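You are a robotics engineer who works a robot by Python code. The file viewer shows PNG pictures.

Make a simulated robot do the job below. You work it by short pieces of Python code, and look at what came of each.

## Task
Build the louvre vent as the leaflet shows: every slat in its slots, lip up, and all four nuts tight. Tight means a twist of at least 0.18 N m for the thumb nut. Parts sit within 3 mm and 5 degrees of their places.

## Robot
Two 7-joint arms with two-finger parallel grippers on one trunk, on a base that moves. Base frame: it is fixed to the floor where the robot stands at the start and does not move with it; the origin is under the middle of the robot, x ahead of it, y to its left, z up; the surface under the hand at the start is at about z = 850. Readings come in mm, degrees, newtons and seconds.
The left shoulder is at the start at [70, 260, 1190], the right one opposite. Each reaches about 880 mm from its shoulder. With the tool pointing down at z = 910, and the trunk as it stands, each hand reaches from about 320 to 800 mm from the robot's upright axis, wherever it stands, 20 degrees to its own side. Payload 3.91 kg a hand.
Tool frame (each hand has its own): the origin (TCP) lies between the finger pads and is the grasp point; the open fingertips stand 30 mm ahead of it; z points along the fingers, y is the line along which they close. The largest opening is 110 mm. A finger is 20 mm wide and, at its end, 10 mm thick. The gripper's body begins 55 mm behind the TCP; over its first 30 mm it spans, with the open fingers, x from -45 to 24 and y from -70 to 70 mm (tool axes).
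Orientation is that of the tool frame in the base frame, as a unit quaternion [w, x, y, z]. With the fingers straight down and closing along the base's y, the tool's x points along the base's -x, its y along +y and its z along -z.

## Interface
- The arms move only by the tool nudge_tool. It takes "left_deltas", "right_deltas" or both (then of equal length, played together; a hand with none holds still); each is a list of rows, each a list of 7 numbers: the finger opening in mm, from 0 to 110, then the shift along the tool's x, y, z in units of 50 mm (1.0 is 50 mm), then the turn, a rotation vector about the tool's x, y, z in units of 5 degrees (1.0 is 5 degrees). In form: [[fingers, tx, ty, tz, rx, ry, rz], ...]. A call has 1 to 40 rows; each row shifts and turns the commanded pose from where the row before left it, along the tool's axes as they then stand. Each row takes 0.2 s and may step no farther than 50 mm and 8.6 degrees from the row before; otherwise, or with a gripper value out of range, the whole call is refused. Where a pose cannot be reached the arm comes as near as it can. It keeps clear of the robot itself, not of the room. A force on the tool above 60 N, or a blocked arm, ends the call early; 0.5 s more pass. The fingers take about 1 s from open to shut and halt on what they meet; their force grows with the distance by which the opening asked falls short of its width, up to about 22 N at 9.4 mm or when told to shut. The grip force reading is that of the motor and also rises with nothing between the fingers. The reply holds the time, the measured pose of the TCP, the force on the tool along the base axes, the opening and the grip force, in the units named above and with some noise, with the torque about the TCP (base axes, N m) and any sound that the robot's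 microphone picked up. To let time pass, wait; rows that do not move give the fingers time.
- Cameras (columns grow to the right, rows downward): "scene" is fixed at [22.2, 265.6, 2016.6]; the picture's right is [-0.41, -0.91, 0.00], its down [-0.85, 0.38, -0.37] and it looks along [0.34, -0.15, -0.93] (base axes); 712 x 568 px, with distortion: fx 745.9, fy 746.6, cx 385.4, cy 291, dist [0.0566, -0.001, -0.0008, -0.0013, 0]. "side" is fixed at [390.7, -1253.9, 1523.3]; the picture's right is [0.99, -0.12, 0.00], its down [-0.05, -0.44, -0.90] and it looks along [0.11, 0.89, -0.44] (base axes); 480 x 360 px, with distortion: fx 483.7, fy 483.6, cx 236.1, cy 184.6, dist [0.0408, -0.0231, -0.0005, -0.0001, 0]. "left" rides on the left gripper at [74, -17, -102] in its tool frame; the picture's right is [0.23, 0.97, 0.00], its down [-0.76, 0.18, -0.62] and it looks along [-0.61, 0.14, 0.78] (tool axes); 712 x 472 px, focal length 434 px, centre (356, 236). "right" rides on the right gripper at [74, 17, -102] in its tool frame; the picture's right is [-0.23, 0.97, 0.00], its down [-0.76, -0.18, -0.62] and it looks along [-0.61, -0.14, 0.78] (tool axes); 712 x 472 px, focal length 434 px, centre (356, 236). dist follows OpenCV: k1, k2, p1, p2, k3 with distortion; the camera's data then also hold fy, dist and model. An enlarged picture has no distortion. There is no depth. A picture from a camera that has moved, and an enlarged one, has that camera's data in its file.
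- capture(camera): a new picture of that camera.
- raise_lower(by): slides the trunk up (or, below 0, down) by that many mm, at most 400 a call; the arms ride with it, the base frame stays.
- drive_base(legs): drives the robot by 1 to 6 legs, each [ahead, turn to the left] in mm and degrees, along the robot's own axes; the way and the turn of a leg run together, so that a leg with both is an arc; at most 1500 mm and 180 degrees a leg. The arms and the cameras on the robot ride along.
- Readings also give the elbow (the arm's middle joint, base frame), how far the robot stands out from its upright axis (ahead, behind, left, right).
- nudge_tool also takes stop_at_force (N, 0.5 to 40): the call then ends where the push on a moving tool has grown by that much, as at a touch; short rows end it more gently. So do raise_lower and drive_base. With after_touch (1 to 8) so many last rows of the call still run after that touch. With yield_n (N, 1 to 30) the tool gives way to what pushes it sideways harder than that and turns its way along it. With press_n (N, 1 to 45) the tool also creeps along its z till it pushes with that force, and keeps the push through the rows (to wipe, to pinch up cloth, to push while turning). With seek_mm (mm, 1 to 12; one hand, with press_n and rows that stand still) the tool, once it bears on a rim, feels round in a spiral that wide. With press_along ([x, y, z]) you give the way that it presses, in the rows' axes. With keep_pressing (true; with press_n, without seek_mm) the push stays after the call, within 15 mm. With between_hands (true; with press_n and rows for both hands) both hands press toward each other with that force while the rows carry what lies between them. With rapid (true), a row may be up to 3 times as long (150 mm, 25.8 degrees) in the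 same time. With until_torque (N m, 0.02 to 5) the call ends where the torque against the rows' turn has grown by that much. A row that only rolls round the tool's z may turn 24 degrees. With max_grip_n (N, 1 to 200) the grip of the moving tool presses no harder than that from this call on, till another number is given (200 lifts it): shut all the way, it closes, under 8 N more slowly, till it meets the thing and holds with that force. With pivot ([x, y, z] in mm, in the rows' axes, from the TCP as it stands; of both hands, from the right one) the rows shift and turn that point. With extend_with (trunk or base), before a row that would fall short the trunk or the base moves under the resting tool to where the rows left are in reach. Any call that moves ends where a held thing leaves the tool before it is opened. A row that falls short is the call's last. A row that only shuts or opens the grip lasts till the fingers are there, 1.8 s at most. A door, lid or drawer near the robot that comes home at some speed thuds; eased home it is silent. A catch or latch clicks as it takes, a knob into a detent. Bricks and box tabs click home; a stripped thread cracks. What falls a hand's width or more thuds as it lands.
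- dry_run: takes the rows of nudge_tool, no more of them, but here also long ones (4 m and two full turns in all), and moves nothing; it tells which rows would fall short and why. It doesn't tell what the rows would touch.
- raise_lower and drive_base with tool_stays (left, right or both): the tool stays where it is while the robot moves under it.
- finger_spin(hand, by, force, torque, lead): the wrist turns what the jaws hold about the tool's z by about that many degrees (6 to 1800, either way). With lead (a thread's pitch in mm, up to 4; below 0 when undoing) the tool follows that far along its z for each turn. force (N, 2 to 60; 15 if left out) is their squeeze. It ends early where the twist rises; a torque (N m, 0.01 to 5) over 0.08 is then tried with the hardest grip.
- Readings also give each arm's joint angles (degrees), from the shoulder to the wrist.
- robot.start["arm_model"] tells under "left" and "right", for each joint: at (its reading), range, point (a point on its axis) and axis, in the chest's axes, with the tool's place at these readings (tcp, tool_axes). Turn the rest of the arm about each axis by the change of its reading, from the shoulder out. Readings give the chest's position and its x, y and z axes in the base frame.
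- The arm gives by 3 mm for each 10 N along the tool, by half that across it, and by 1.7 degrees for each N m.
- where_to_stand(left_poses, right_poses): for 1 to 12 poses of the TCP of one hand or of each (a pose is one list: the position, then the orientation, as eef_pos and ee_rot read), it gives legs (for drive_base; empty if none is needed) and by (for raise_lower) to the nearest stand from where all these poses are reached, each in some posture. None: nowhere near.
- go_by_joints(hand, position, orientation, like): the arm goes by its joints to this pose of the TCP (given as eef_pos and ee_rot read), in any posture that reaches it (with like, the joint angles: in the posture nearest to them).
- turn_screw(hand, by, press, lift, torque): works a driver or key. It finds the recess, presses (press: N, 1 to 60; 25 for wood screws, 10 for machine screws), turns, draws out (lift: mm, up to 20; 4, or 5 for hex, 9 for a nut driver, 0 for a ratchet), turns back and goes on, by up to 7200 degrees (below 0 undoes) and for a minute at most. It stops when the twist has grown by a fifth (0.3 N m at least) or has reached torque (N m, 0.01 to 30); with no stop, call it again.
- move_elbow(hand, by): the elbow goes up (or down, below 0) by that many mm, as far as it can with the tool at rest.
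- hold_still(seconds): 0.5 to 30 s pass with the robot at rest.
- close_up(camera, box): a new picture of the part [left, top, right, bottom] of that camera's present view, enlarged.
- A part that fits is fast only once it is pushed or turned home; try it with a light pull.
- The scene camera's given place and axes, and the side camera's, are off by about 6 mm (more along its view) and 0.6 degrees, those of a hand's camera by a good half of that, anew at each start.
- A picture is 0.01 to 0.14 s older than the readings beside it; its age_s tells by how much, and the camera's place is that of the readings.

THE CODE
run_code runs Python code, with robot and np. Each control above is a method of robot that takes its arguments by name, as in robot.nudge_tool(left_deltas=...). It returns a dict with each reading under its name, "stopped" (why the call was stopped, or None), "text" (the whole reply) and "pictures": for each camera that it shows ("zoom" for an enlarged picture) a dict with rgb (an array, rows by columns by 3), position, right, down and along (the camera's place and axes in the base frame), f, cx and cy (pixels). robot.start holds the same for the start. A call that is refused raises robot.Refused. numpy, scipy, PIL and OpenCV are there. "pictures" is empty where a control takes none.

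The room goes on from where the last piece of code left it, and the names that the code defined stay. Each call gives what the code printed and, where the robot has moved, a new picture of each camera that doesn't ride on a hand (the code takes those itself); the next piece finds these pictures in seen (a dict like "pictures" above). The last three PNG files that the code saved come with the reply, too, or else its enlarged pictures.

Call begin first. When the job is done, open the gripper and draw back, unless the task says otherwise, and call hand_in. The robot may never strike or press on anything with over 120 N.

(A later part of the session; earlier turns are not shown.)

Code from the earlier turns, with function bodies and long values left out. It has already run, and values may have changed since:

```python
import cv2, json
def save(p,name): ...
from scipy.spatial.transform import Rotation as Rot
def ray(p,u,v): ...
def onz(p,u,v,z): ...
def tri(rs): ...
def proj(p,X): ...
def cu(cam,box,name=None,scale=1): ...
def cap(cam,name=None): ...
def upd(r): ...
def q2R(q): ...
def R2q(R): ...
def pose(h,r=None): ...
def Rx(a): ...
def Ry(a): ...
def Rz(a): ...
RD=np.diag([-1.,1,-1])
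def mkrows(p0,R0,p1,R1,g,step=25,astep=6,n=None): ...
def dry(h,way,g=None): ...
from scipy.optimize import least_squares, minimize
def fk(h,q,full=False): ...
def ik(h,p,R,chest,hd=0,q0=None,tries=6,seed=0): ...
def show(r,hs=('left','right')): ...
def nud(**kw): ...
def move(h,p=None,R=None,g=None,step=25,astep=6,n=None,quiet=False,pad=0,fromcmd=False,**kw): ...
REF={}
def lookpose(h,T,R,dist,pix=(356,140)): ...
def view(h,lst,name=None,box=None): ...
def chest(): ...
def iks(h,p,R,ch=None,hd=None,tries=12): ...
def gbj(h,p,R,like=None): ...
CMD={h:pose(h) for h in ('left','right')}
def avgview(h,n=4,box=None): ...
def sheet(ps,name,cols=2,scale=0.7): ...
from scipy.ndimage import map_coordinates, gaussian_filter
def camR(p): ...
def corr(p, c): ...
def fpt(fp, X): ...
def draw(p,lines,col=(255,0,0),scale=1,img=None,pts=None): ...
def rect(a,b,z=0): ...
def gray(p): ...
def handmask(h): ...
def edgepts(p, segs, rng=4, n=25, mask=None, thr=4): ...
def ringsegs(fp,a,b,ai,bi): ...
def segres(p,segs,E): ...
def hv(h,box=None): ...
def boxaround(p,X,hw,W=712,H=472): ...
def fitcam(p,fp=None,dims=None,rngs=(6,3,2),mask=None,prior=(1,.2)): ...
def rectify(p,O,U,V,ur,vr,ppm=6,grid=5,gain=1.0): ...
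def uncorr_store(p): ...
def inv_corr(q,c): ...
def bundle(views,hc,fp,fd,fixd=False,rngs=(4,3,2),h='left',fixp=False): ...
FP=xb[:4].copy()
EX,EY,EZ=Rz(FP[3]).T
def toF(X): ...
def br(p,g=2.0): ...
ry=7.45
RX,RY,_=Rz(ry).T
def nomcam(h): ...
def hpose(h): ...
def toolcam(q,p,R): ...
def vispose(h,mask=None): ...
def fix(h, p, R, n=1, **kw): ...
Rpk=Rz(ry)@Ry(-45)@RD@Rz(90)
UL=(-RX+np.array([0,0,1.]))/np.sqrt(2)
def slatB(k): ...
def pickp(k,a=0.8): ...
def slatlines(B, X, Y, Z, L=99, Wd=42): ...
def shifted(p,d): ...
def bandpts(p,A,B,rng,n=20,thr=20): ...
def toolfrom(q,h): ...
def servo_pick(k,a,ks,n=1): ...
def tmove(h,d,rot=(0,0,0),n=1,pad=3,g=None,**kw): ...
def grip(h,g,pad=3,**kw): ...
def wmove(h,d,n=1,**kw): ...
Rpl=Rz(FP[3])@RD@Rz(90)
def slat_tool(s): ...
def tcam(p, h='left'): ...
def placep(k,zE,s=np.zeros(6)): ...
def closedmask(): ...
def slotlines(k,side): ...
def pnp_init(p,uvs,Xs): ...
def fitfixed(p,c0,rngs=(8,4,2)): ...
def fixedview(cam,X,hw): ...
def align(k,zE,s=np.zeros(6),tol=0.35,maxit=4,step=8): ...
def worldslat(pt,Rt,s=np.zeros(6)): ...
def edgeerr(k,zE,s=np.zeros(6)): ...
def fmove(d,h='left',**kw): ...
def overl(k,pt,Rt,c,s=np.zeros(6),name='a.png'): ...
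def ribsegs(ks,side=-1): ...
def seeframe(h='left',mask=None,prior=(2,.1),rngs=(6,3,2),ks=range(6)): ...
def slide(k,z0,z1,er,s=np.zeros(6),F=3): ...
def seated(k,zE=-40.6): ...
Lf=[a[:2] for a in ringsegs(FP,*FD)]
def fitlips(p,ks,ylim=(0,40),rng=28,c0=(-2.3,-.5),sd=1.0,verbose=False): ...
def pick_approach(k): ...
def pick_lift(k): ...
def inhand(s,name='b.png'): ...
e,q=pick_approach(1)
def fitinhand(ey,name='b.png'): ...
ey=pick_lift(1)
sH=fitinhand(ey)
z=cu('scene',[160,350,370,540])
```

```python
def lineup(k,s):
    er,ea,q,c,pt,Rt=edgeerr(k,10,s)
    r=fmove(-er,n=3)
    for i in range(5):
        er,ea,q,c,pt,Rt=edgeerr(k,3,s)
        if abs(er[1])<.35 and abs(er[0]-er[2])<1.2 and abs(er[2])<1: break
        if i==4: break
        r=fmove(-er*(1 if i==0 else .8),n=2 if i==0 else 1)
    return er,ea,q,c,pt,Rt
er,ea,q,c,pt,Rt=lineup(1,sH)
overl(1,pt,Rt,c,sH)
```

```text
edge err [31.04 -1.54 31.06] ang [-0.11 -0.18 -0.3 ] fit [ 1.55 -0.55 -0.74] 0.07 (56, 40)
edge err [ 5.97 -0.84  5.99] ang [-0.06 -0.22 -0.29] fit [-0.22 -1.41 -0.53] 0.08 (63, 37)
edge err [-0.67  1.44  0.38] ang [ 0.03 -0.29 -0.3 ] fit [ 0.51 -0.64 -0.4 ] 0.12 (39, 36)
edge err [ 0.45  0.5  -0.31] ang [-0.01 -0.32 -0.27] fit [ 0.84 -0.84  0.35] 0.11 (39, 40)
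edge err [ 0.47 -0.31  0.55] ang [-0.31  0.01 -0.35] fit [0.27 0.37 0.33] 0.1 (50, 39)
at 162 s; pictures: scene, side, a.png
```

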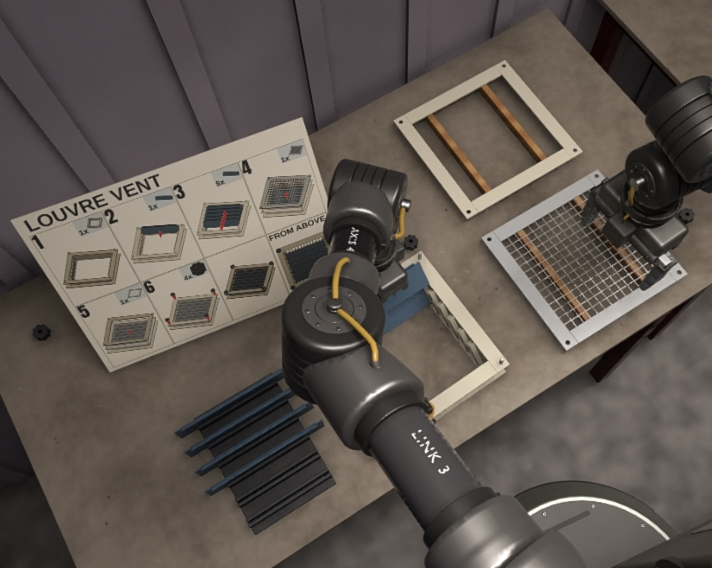

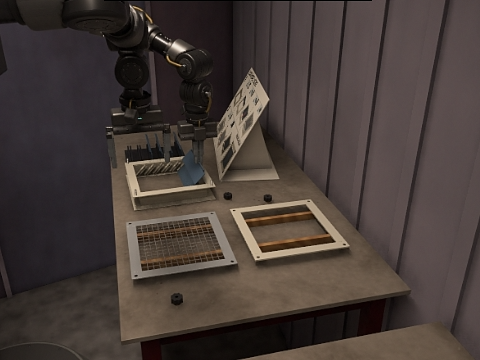

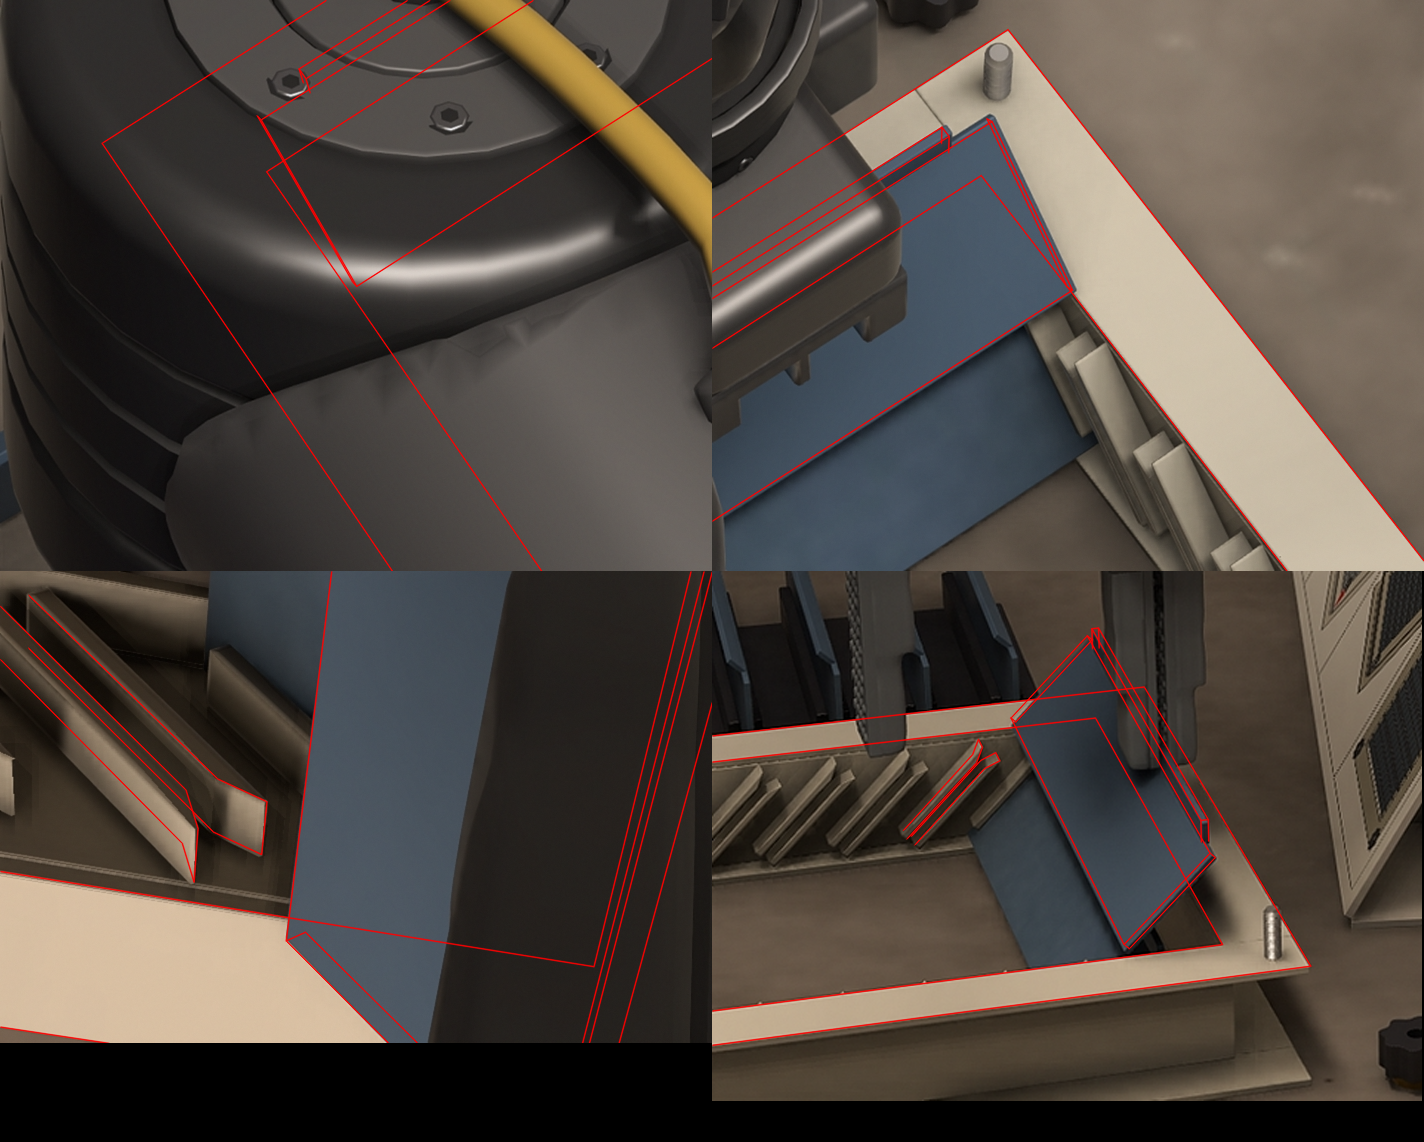

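```python
def insert(k,s,er,zlast=-36):
    r,(er,ea,q,c,pt,Rt)=slide(k,3,-5,er,s)
    if r['stopped']: return False,(pt,Rt,c)
    r,(er,ea,q,c,pt,Rt)=slide(k,-5,-15,er*[1,.7,1],s)
    if r['stopped']: return False,(pt,Rt,c)
    r,(er,ea,q,c,pt,Rt)=slide(k,-15,-27,er*[.6,.5,.6],s)
    if r['stopped']: return False,(pt,Rt,c)
    r=fmove([zlast+27,0,zlast+27],n=4,stop_at_force=3);print(r.get('left_mean force'),r['left_moment'],toF(pose('left')[0]),toF(placep(k,zlast,s)))
    a,Rt,b=hpose('left')
    return not r['stopped'],((a+b)/2,Rt,np.zeros(6))
ok,(pt,Rt,c)=insert(1,sH,er+[0,-.3,0])
print(ok);overl(1,pt,Rt,c,sH)
```

```text
STOPPED stopped in row 5 (left hand): the force on the tool changed by as much as was asked; the commanded pose now lies on the row's line, as far along as the tool got
  F None [-0.7, 1.1, -0.5] [-0.02, -0.01, -0.02] 1.6
edge err [4.81 0.04 5.44] ang [-0.24 -0.22 -0.08] fit [-0.41 -0.63 -0.64] 0.09 (39, 36)
False
at 163 s; pictures: scene, side, a.png
```

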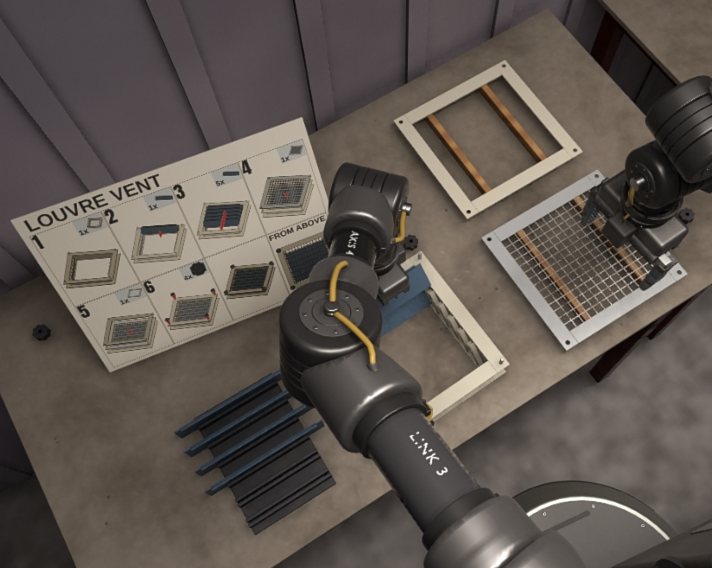

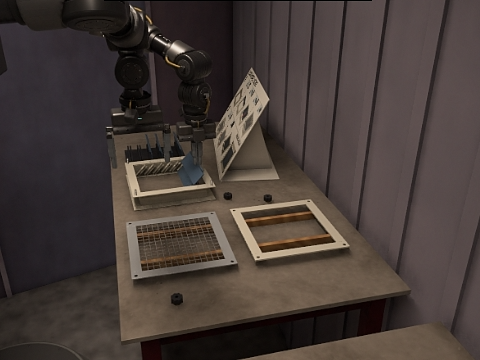

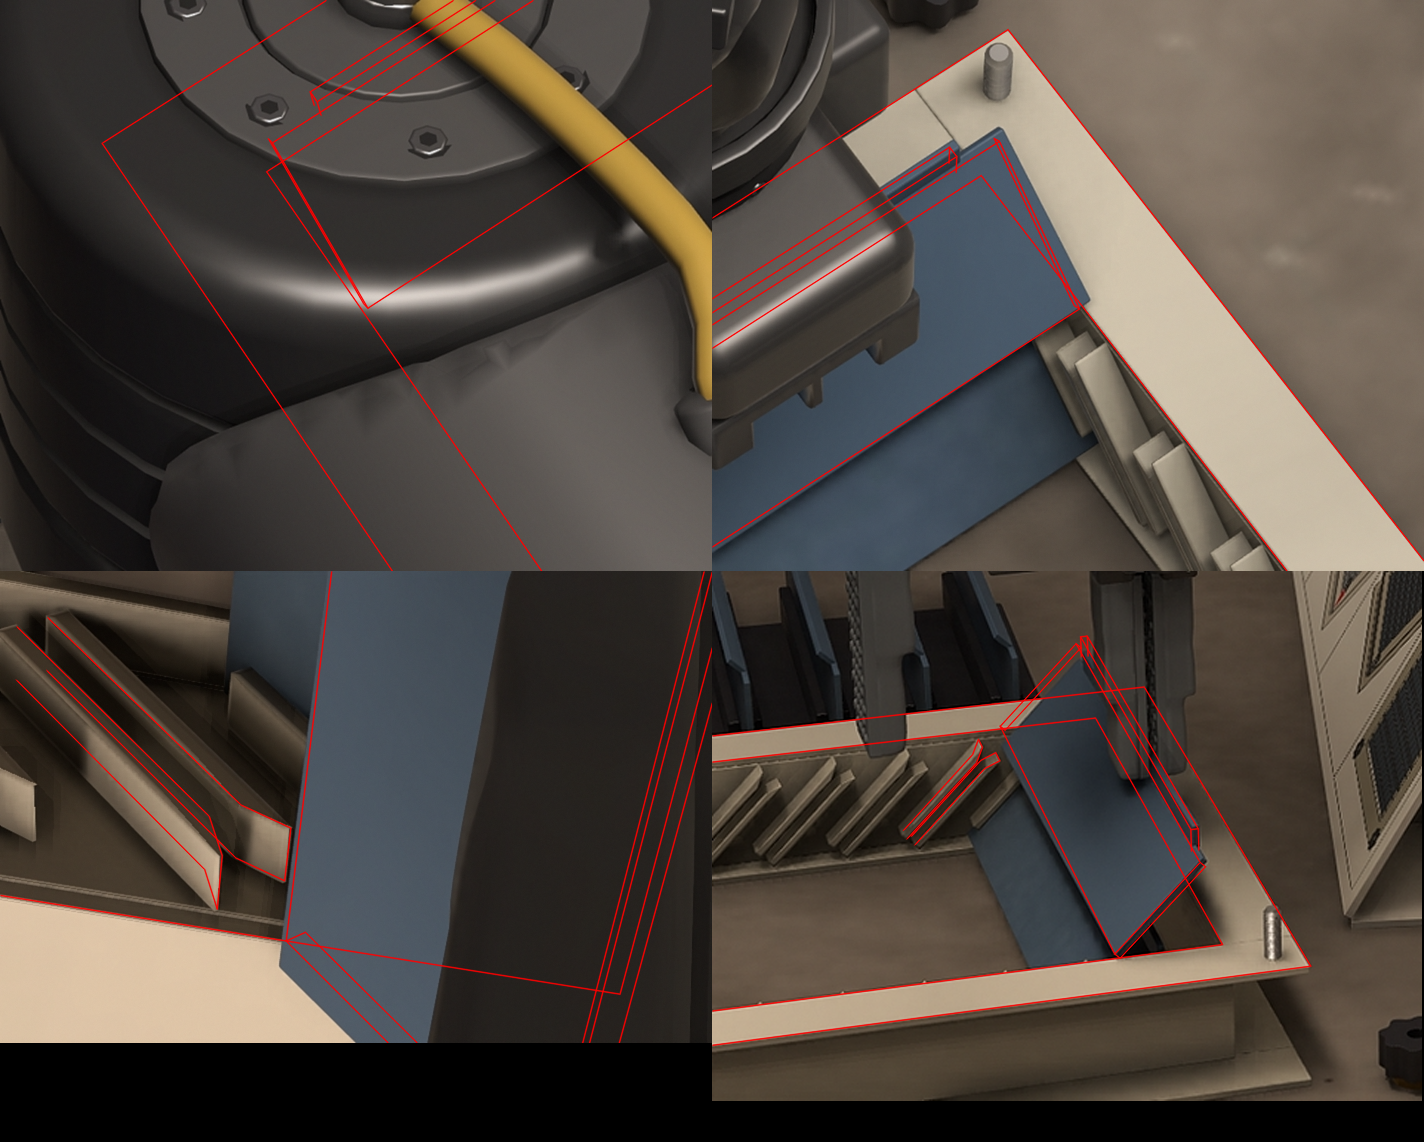

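```python
r=fmove([4,0,7],n=3)
from scipy.spatial import ConvexHull
def blue(z,sig=1.0):
    im=z['rgb'].astype(float); z=dict(z); z['gray']=gaussian_filter(150*(im[...,2]-im[...,0])/(im.sum(2)/3+15),sig); return z
WD=42.5
def plateverts(w):
    # w: lower-edge centre in frame axes (3) and turns about frame axes (deg)
    Rs=Rot.from_rotvec(np.radians(w[3:6])).as_matrix()
    Z=Rs@np.array([1,0,1])/np.sqrt(2);X=Rs@np.array([1,0,-1])/np.sqrt(2);Y=Rs@np.array([0,1.,0])
    return fpt(FP,[w[:3]+X*1.25*i+Y*99*j+Z*WD*l for i in (-1,1) for j in (-1,1) for l in (0,1)])
def hullidx(p,V):
    uv=proj(p,V);h=ConvexHull(uv).vertices;out=[]
    for a,b in zip(h,np.roll(h,-1)):
        d=a^b
        if d==4 or d not in (1,2): continue
        if d==2 and a&1: continue     # top edge (lip)
        out.append((a,b))
    return out
def fitslat(w0,views,rngs=(14,7,4),prior=(3,3,3,2,1,1),draw_to=None):
    w=w0.copy();views=[blue(v) for v in views]
    for rng in rngs:
        V=plateverts(w);H=[hullidx(v,V) for v in views];Es=[]
        for v,h in zip(views,H):
            sg=[(V[a],V[b],(V[a]+V[b])*.45+V.mean(0)*.1) for a,b in h]
            Es.append(edgepts(v,sg,rng*v.get('rs',1),n=40,thr=4))
        def res(w):
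            V=plateverts(w)
            return np.concatenate([segres(v,[(V[a],V[b]) for a,b in h],E)*v.get('wt',1) for v,h,E in zip(views,H,Es)]+[(w-w0)/np.array(prior)])
        so=least_squares(res,w,loss='cauchy',f_scale=.7);w=so.x
    print('slat',w,[np.bincount(E[:,0].astype(int)).tolist() for E in Es],round(np.median(np.abs(so.fun)),2))
    if draw_to:
        V=plateverts(w);ims=[]
        for v,h,E in zip(views,H,Es):
            sc=712/v['rgb'].shape[1]
            im=draw(v,[[V[a],V[b]] for a,b in h],scale=sc)
            for e in E: cv2.circle(im,(int(e[1]*sc),int(e[2]*sc)),1,(0,255,0),-1)
            ims.append(im)
        sheet(ims,draw_to,2,1)
    return w
def slatviews(k,c):
    x=95-27*k
    v=[dict(corr(hv('left',[200,190,350,290]),c),wt=.5,rs=2.2),dict(fixedview('scene',fpt(FP,[x,-85,10]),50),wt=1),dict(fixedview('side',fpt(FP,[x,0,10]),40),wt=1.5,rs=.6),dict(corr(hv('left',[240,5,450,145]),c),wt=.3,rs=1.5)]
    return v
def w_from(pt,Rt,s):
    B,X,Y,Z=slat_tool(s);E=toF(pt+Rt@(B-Z*42))
    Rs=Rz(FP[3]).T@Rt@Rot.from_rotvec(np.radians(s[3:6])).as_matrix()@Rpl.T@Rz(FP[3])
    return np.r_[E,np.degrees(Rot.from_matrix(Rs).as_rotvec())]
def s_from(pt,Rt,w):
    Rs=Rt.T@Rz(FP[3])@Rot.from_rotvec(np.radians(w[3:6])).as_matrix()@Rz(FP[3]).T@Rpl
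    s=np.r_[0,0,0,np.degrees(Rot.from_matrix(Rs).as_rotvec())]
    B,X,Y,Z=slat_tool(s); s[:3]=Rt.T@(fpt(FP,w[:3])[0]-pt)-(B-Z*42); return s
q,c,pt,Rt,e,n=seeframe()
w0=w_from(pt,Rt,sH+[-.5,0,.4,0,-1.5,0]);print(w0)
w=fitslat(w0,slatviews(1,c),draw_to='a.png');print(s_from(pt,Rt,w),sH)
```

```text
[63.7  -0.6   5.9  -1.42  0.36 -0.09]
slat [63.22 -1.69  3.55 -2.34 -0.78  0.03] [[10, 5], [1, 0, 40], [38, 19, 40], []] 0.16
[ 1.58 -1.15  2.17 -0.63 -2.07 -0.13] [ 2.63 -0.08 -0.01  0.51  0.35 -0.02]
at 165 s; pictures: scene, side, a.png
```

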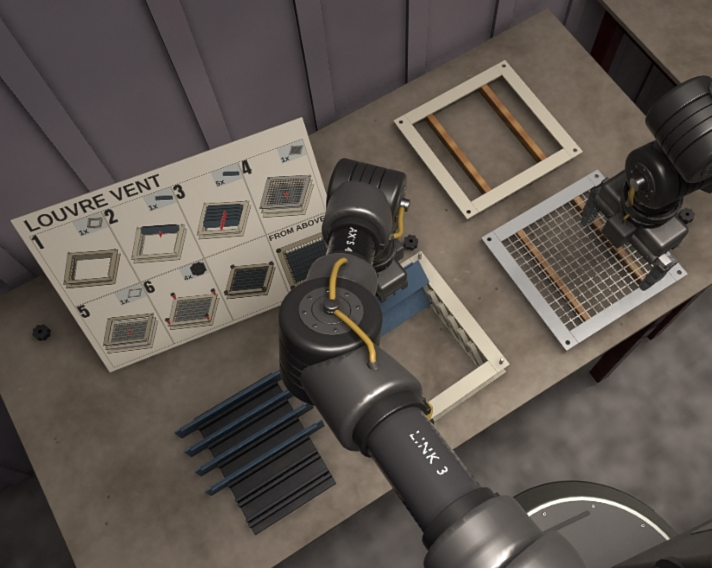

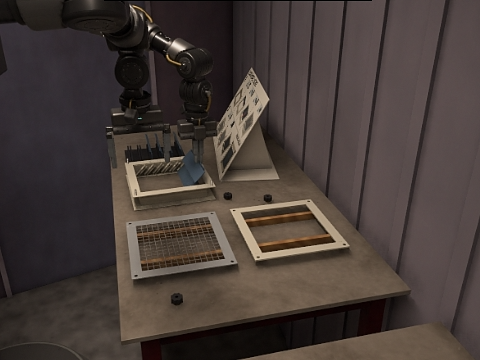

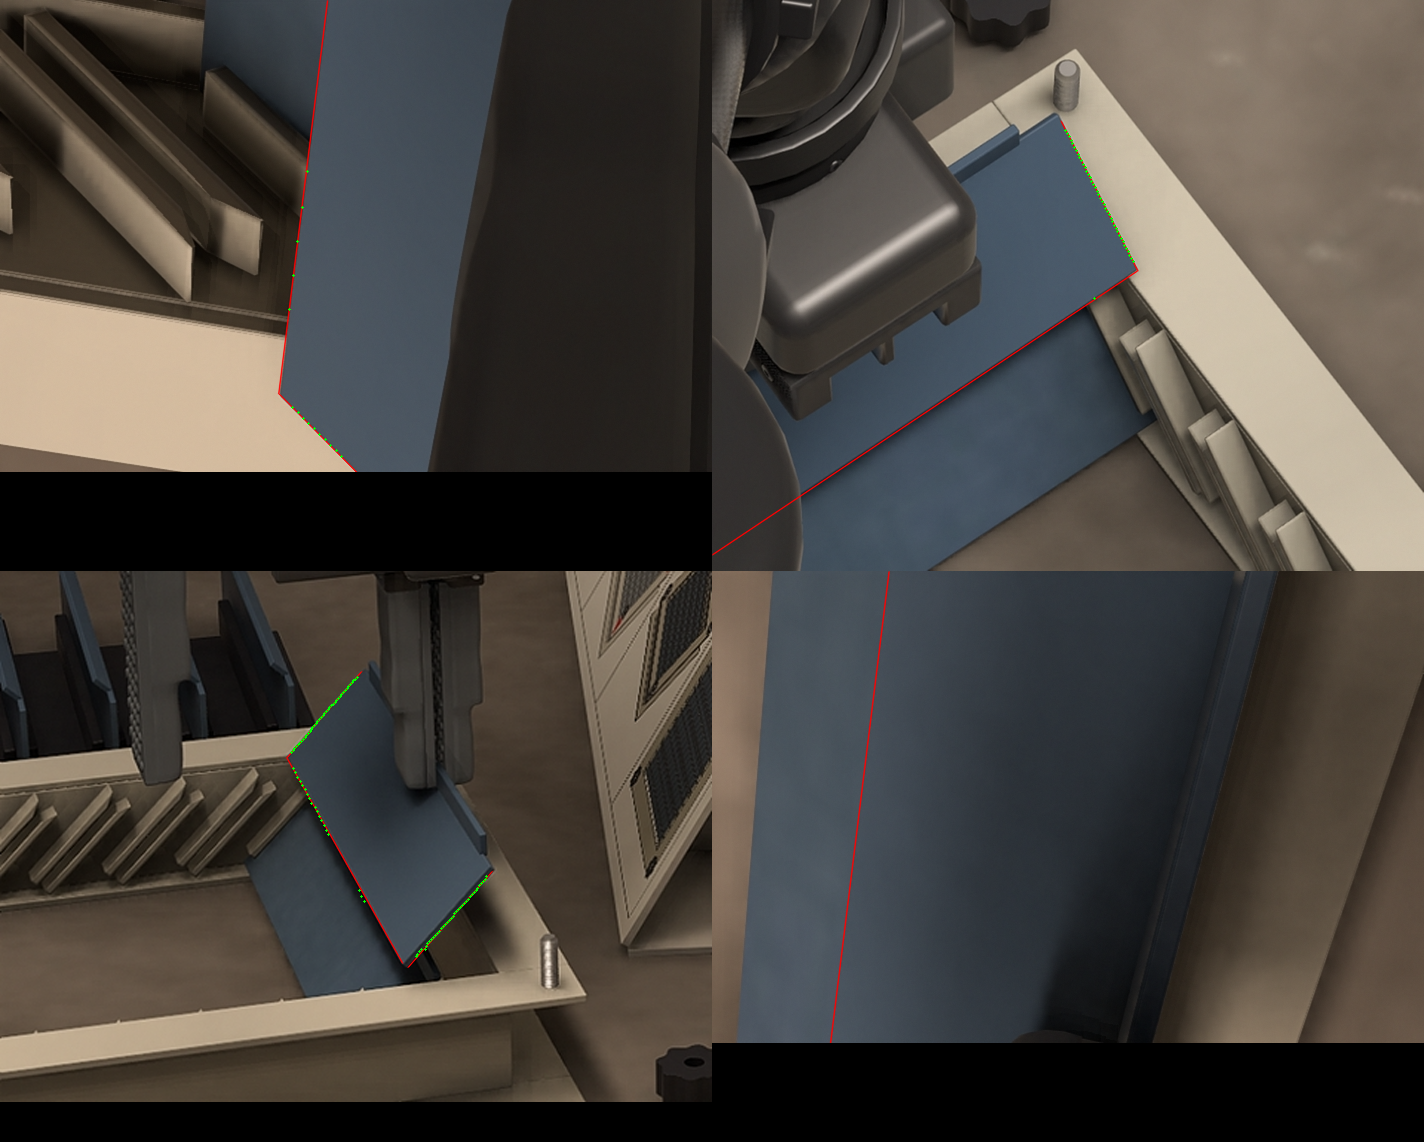

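```python
sH=s_from(pt,Rt,w)
r=fmove([3,0,6],n=2,pad=1)
B,X,Y,Z=slat_tool(sH);Et=B-Z*42
rot=Rt.T@Rz(FP[3])@np.array([-w[3],0,-w[5]])
r=nud(left_deltas=[[0,0,0,0]+list(map(float,rot/5/2))]*2+[[0]*7]*3,pivot=[float(a) for a in Et])
def fmove(d,h='left',**kw):
    return tmove(h,hpose(h)[1].T@Rz(FP[3])@np.array(d,float),**kw)
def measure(k,s,zE,draw_to=None):
    q,c,pt,Rt,e,n=seeframe()
    w0=w_from(pt,Rt,s)
    w=fitslat(w0,slatviews(k,c)[:3],draw_to=draw_to,prior=(2,2,2,1,.7,.4))
    er=w[:3]-[86.8-27*k+zE,0,zE]
    print('   err',er,'hand-only',w0[:3]-[86.8-27*k+zE,0,zE],w0[3:])
    return er,w,pt,Rt,c
er,w,pt,Rt,c=measure(1,sH,3,'a.png')
```

```text
slat [66.34 -1.32  9.3   0.42 -0.29 -0.15] [[10, 5], [1, 0, 40], [40, 15, 40]] 0.12
   err [ 3.54 -1.32  6.3 ] hand-only [ 3.36 -1.36  6.12] [ 0.33 -0.55 -0.06]
at 167 s; pictures: scene, side, a.png
```

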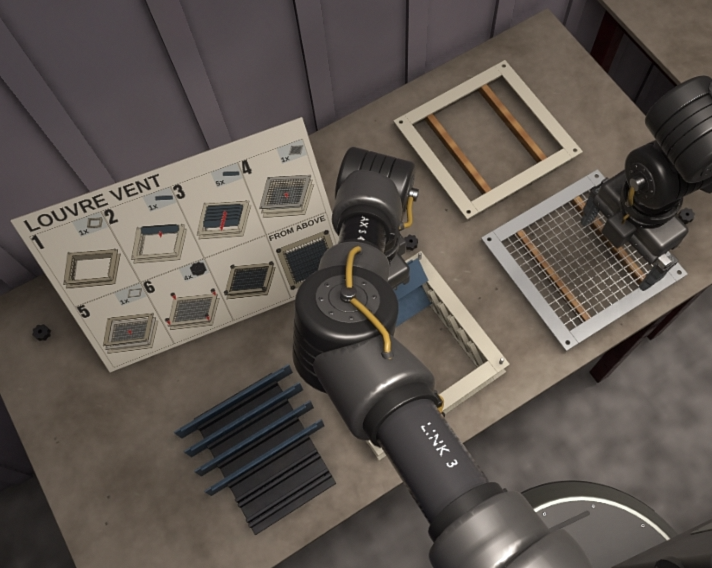

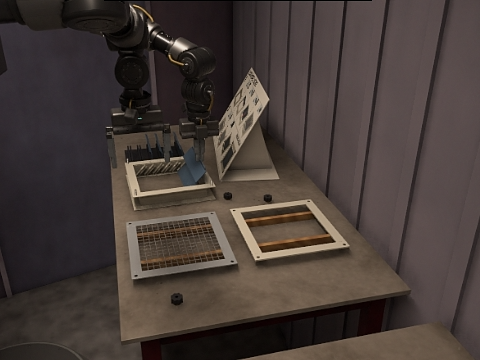

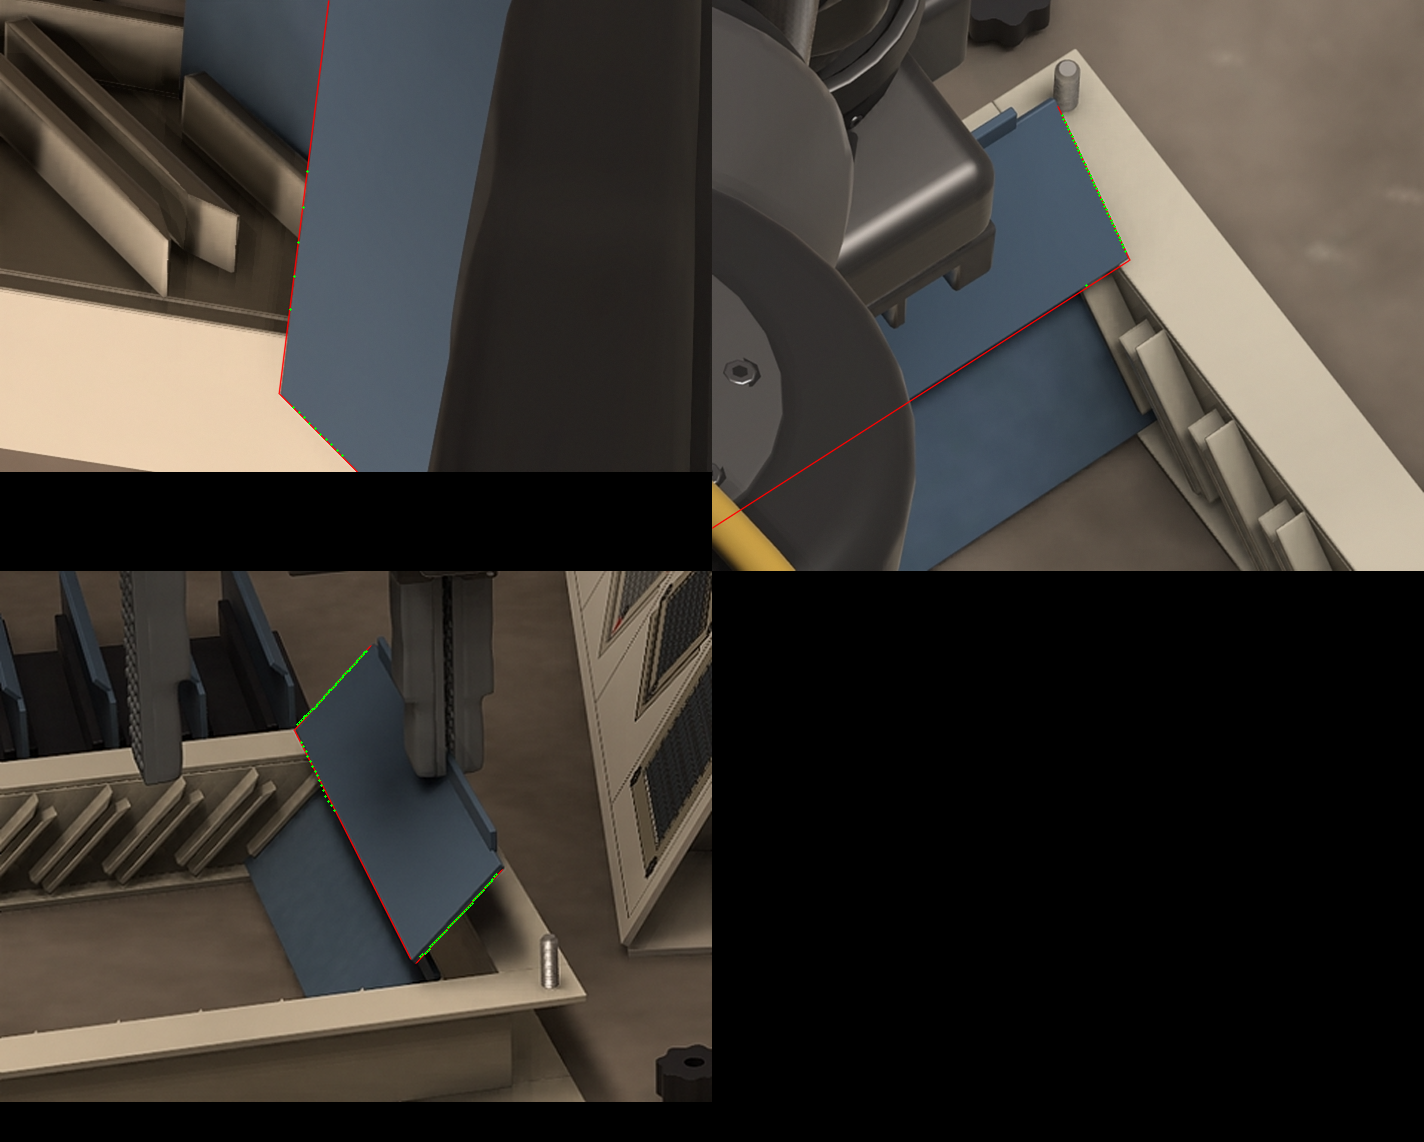

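```python
def centre(k,s,zE=2.2,tol=.3,maxit=6,er=None):
    if er is None: er,w,pt,Rt,c=measure(k,s,zE)
    for i in range(maxit):
        r=fmove(-er*(1 if np.abs(er).max()>1.5 else .8),n=max(1,int(np.linalg.norm(er)/5)))
        er,w,pt,Rt,c=measure(k,s,zE)
        if abs(er[1])<tol and abs(er[0]-er[2])<1.5 and abs(er[2])<.8: break
    return er,w,pt,Rt,c
sH=s_from(pt,Rt,w)
er,w,pt,Rt,c=centre(1,sH)
r=fmove(-er*[1,.7,1]+[-4,0,-4],n=3,stop_at_force=1.5);print(r.get('left_mean force'),r['left_moment'])
er,w,pt,Rt,c=measure(1,sH,-2,'a.png')
```

```text
slat [66.33 -1.32  9.3   0.41 -0.26 -0.14] [[10, 5], [1, 0, 40], [39, 15, 40]] 0.11
   err [ 4.33 -1.32  7.1 ] hand-only [ 4.34 -1.34  7.1 ] [ 0.43 -0.29 -0.15]
slat [61.48 -0.93  2.55  0.31 -0.48 -0.07] [[10, 5], [1, 0, 40], [40, 15, 40]] 0.17
   err [-0.52 -0.93  0.35] hand-only [-0.43 -0.81  0.53] [ 0.33 -0.33 -0.11]
slat [62.43 -0.08  2.09  0.32 -0.51 -0.1 ] [[10, 4], [1, 0, 40], [39, 14, 40]] 0.14
   err [ 0.43 -0.08 -0.11] hand-only [ 0.44 -0.01  0.06] [ 0.35 -0.32 -0.15]
[0.02, 0.04, -0.78] [-0.02, 0.02, -0.02]
slat [57.29 -0.23 -1.19  0.26 -0.62 -0.08] [[10, 4], [1, 0, 40], [38, 16, 40]] 0.16
   err [-0.51 -0.23  0.81] hand-only [-0.45 -0.21  0.94] [ 0.3  -0.34 -0.19]
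at 170 s; pictures: scene, side, a.png
```

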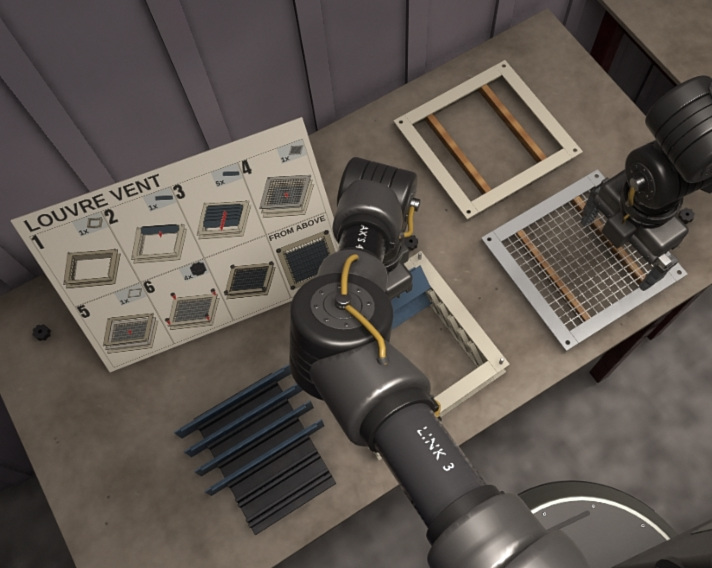

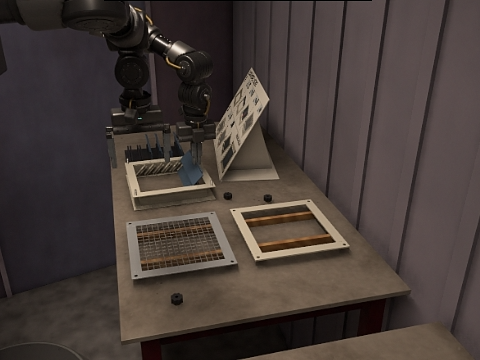

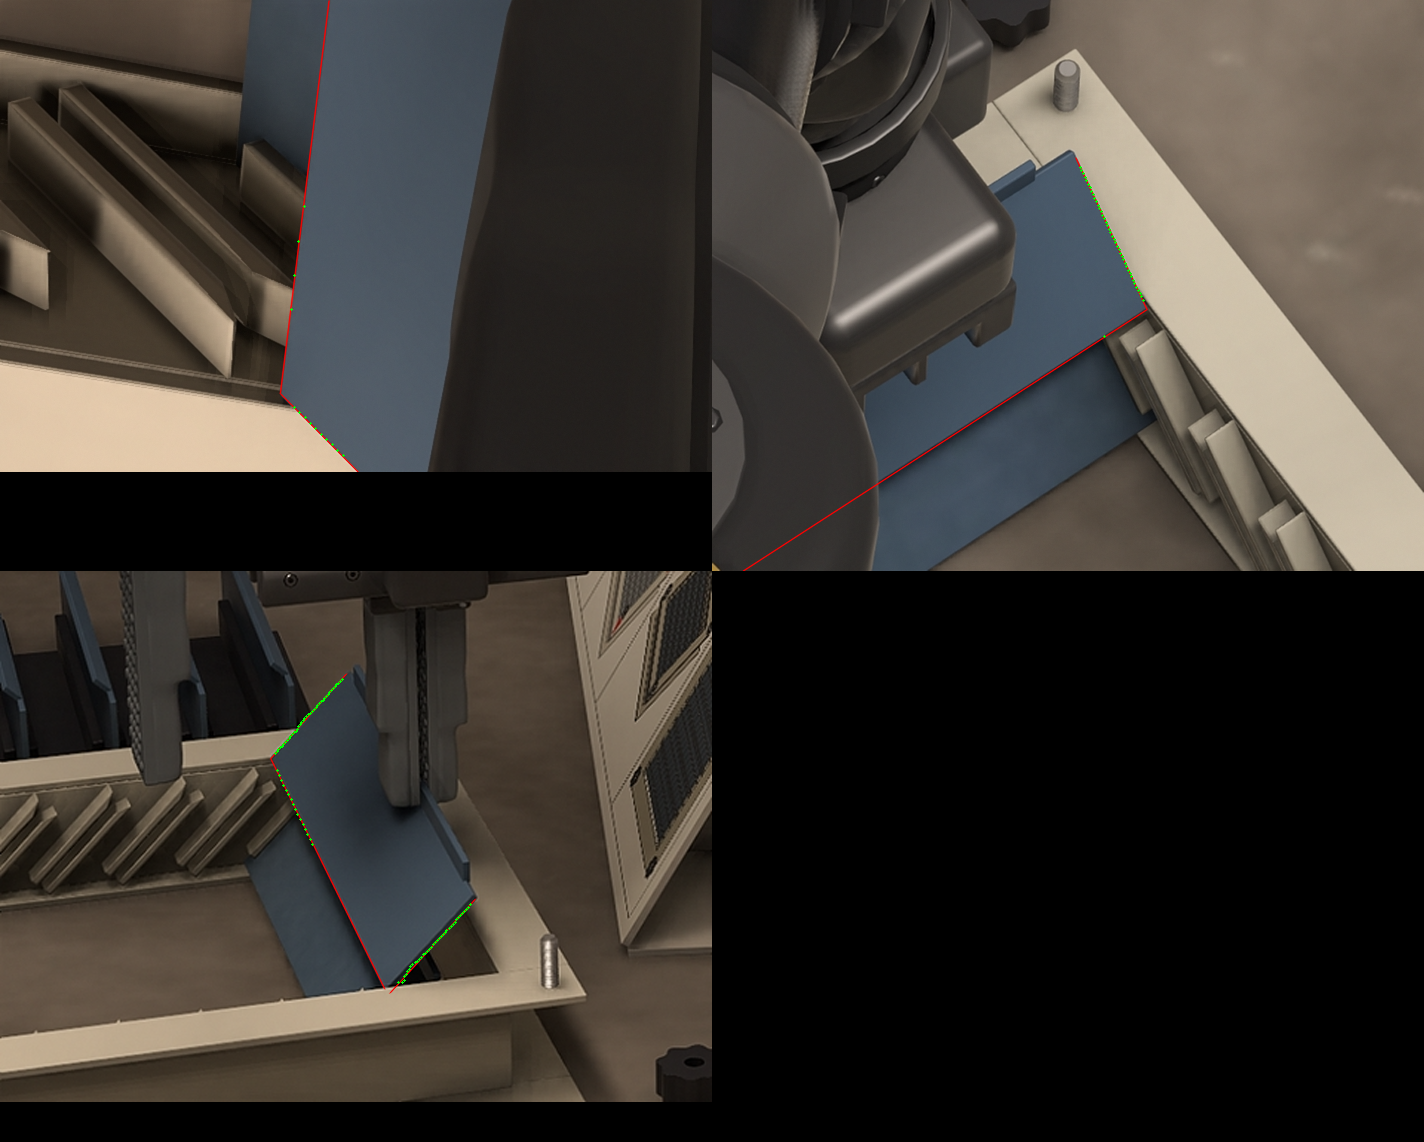

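```python
def insert(k,s,er,z0=-2,stages=(-13,-24),zlast=-34):
    for z1 in stages:
        d=-er*[.8,.6,.8]+np.array([z1-z0,0,z1-z0])
        r=fmove(d,n=int(np.ceil(np.linalg.norm(d)/3)),stop_at_force=3)
        print('  F',r.get('left_mean force'),r['left_moment'],r['left_gripper_width'])
        er,ea,q,c,pt,Rt=edgeerr(k,z1,s);z0=z1
        if r['stopped']: return False
    r=fmove(-er*[.5,.4,.5]+[zlast-z0,0,zlast-z0],n=5,stop_at_force=3);print('  F',r.get('left_mean force'),r['left_moment'],toF(pose('left')[0]),toF(placep(k,zlast,s)))
    return not r['stopped']
def release(k):
    for g in (6,10,14,17): r=grip('left',g,pad=1)
    r=fmove([-2,0,25],n=2,pad=0);r=fmove([-20,0,45],n=2)
def checkslat(k,name='a.png'):
    x=70-27*k
    zr=fixedview('scene',fpt(FP,[x,-80,-10]),50); zd=fixedview('side',fpt(FP,[x,30,-10]),40)
    sheet([draw(zr,seated(k)+Lf),draw(zd,seated(k)+Lf,scale=1.48)],name,2,1)
sH=s_from(pt,Rt,w)
ok=insert(1,sH,er);print(ok)
if ok: release(1)
checkslat(1)
```

```text
F [-0.14, 0.09, -0.42] [-0.04, -0.01, -0.01] 1.6
edge err [0.36 0.66 0.9 ] ang [ 2.37 -0.1   0.02] fit [-1.06 -1.12 -0.32] 0.11 (49, 32)
  F [-0.32, 0.07, -0.72] [-0.05, -0.04, -0.02] 1.6
edge err [-0.26 -1.65  0.08] ang [ 2.42 -0.2  -0.03] fit [-1.08  0.49 -1.32] 0.21 (34, 22)
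STOPPED stopped in row 7 (left hand): the force on the tool changed by as much as was asked; the commanded pose now lies on the row's line, as far along as the tool got
  F [-1.16, -0.45, 0.41] [-0.06, 0.04, -0.05] [ 56.37 -18.14  27.57] [ 56.51 -14.46  29.62]
False
at 176 s; pictures: scene, side, a.png
```

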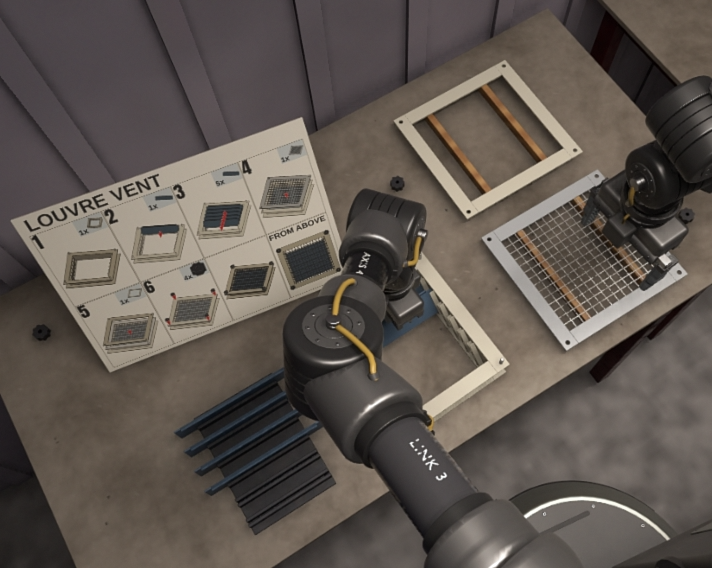

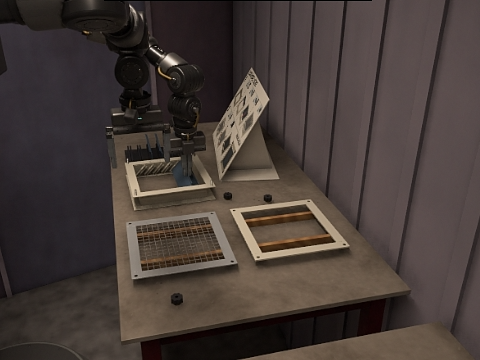

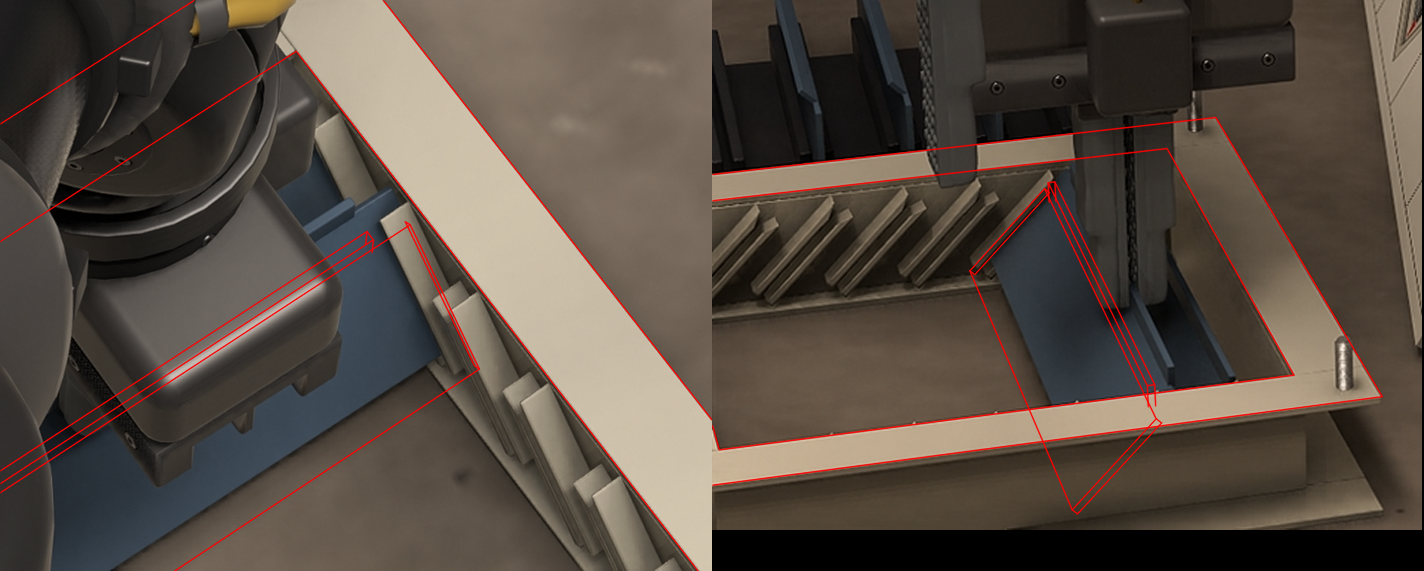

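```python
release(1);checkslat(1)
```

```text
grip left 5.9 1.0 [-1.42, -0.08, 0.49] [-0.02, 0.03, 0.0] None {}
grip left 10.2 0.6 [-1.39, -0.24, 0.11] [0.03, 0.03, 0.04] None {}
grip left 14.2 0.5 [-0.89, -0.17, 0.55] [0.03, 0.03, 0.02] None {}
grip left 17.1 0.1 [-0.67, -0.1, -0.03] [0.02, 0.02, 0.01] None {}
at 181 s; pictures: scene, side, a.png
```

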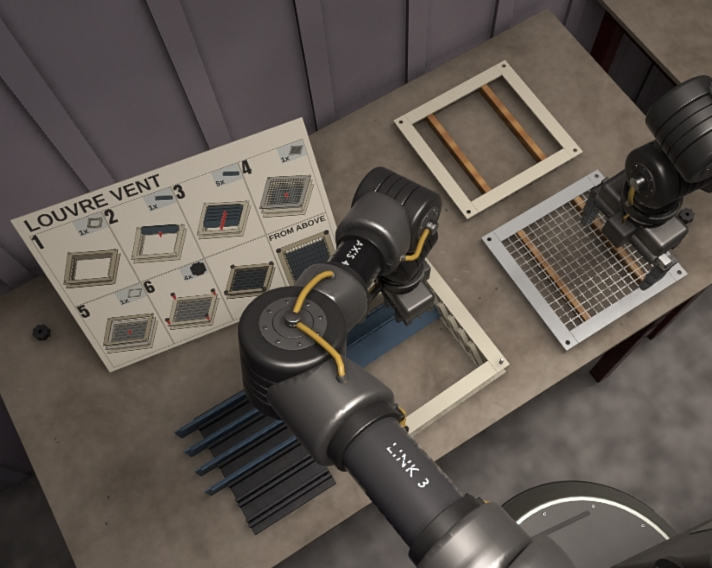

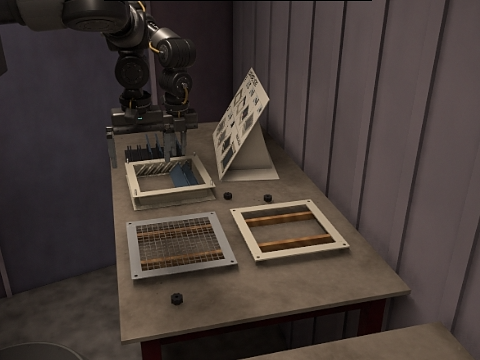

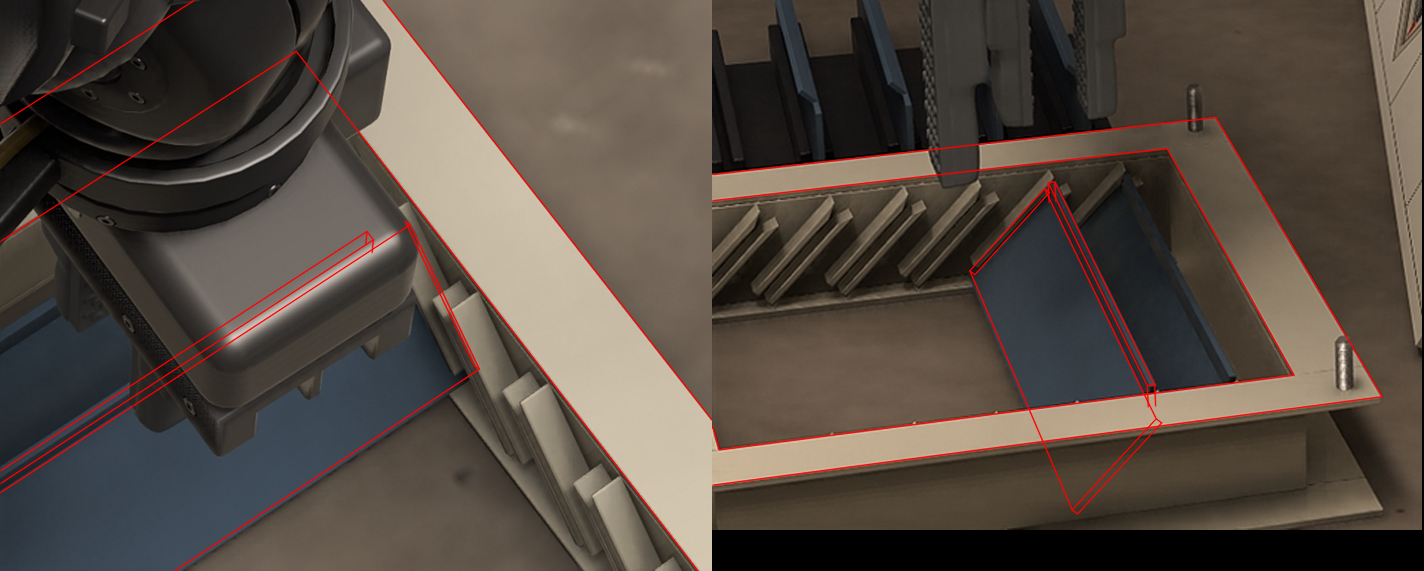

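```python
def fetch(k):
    e,q=pick_approach(k)
    assert abs(e[1])<1.2 and abs(e[2])<1.0
    ey=pick_lift(k)
    s=fitinhand(ey)
    move('left',placep(k,35,s),Rpl,step=30,pad=3,quiet=True)
    er,ea,q,c,pt,Rt=edgeerr(k,9,s)
    r=fmove(-er,n=3)
    er,w,pt,Rt,c=measure(k,s,2.2,'a.png')
    return s_from(pt,Rt,w),er,w
sH,er,w=fetch(2);print(sH)
```

```text
lips [17, 18, 18, 7] fit [-1.98  0.09 -0.   -0.01 -0.03] 0.28 tool err [-0.45  0.28 -1.55] [ 0.21 -0.23 -0.06]
lips [19, 19, 19, 0] fit [-1.44 -0.59  0.   -0.01 -0.  ] 0.04 tool err [-0.12 -0.55 -0.62] [ 0.15 -0.24 -0.01]
lips [20, 20, 20, 0] fit [-1.68  0.15  0.   -0.    0.02] 0.07 tool err [1.29 0.98 0.83] [ 0.14 -0.19 -0.08]
lips [19, 20, 20, 0] fit [-2.32 -0.49 -0.    0.   -0.  ] 0.04 tool err [ 0.1  -1.17  1.17] [ 0.09 -0.16 -0.02]
[-0.1, -0.1, -0.02]
Traceback (most recent call last):
  File "code53", line 12, in <module>
    sH,er,w=fetch(2);print(sH)
            ~~~~~^^^
  File "code53", line 4, in fetch
    assert abs(e[1])<1.2 and abs(e[2])<1.0
           ^^^^^^^^^^^^^^^^^^^^^^^^^^^^^^^
AssertionError
at 190 s; pictures: scene, side, 415_zoom.png, 417_zoom.png, 419_zoom.png
```

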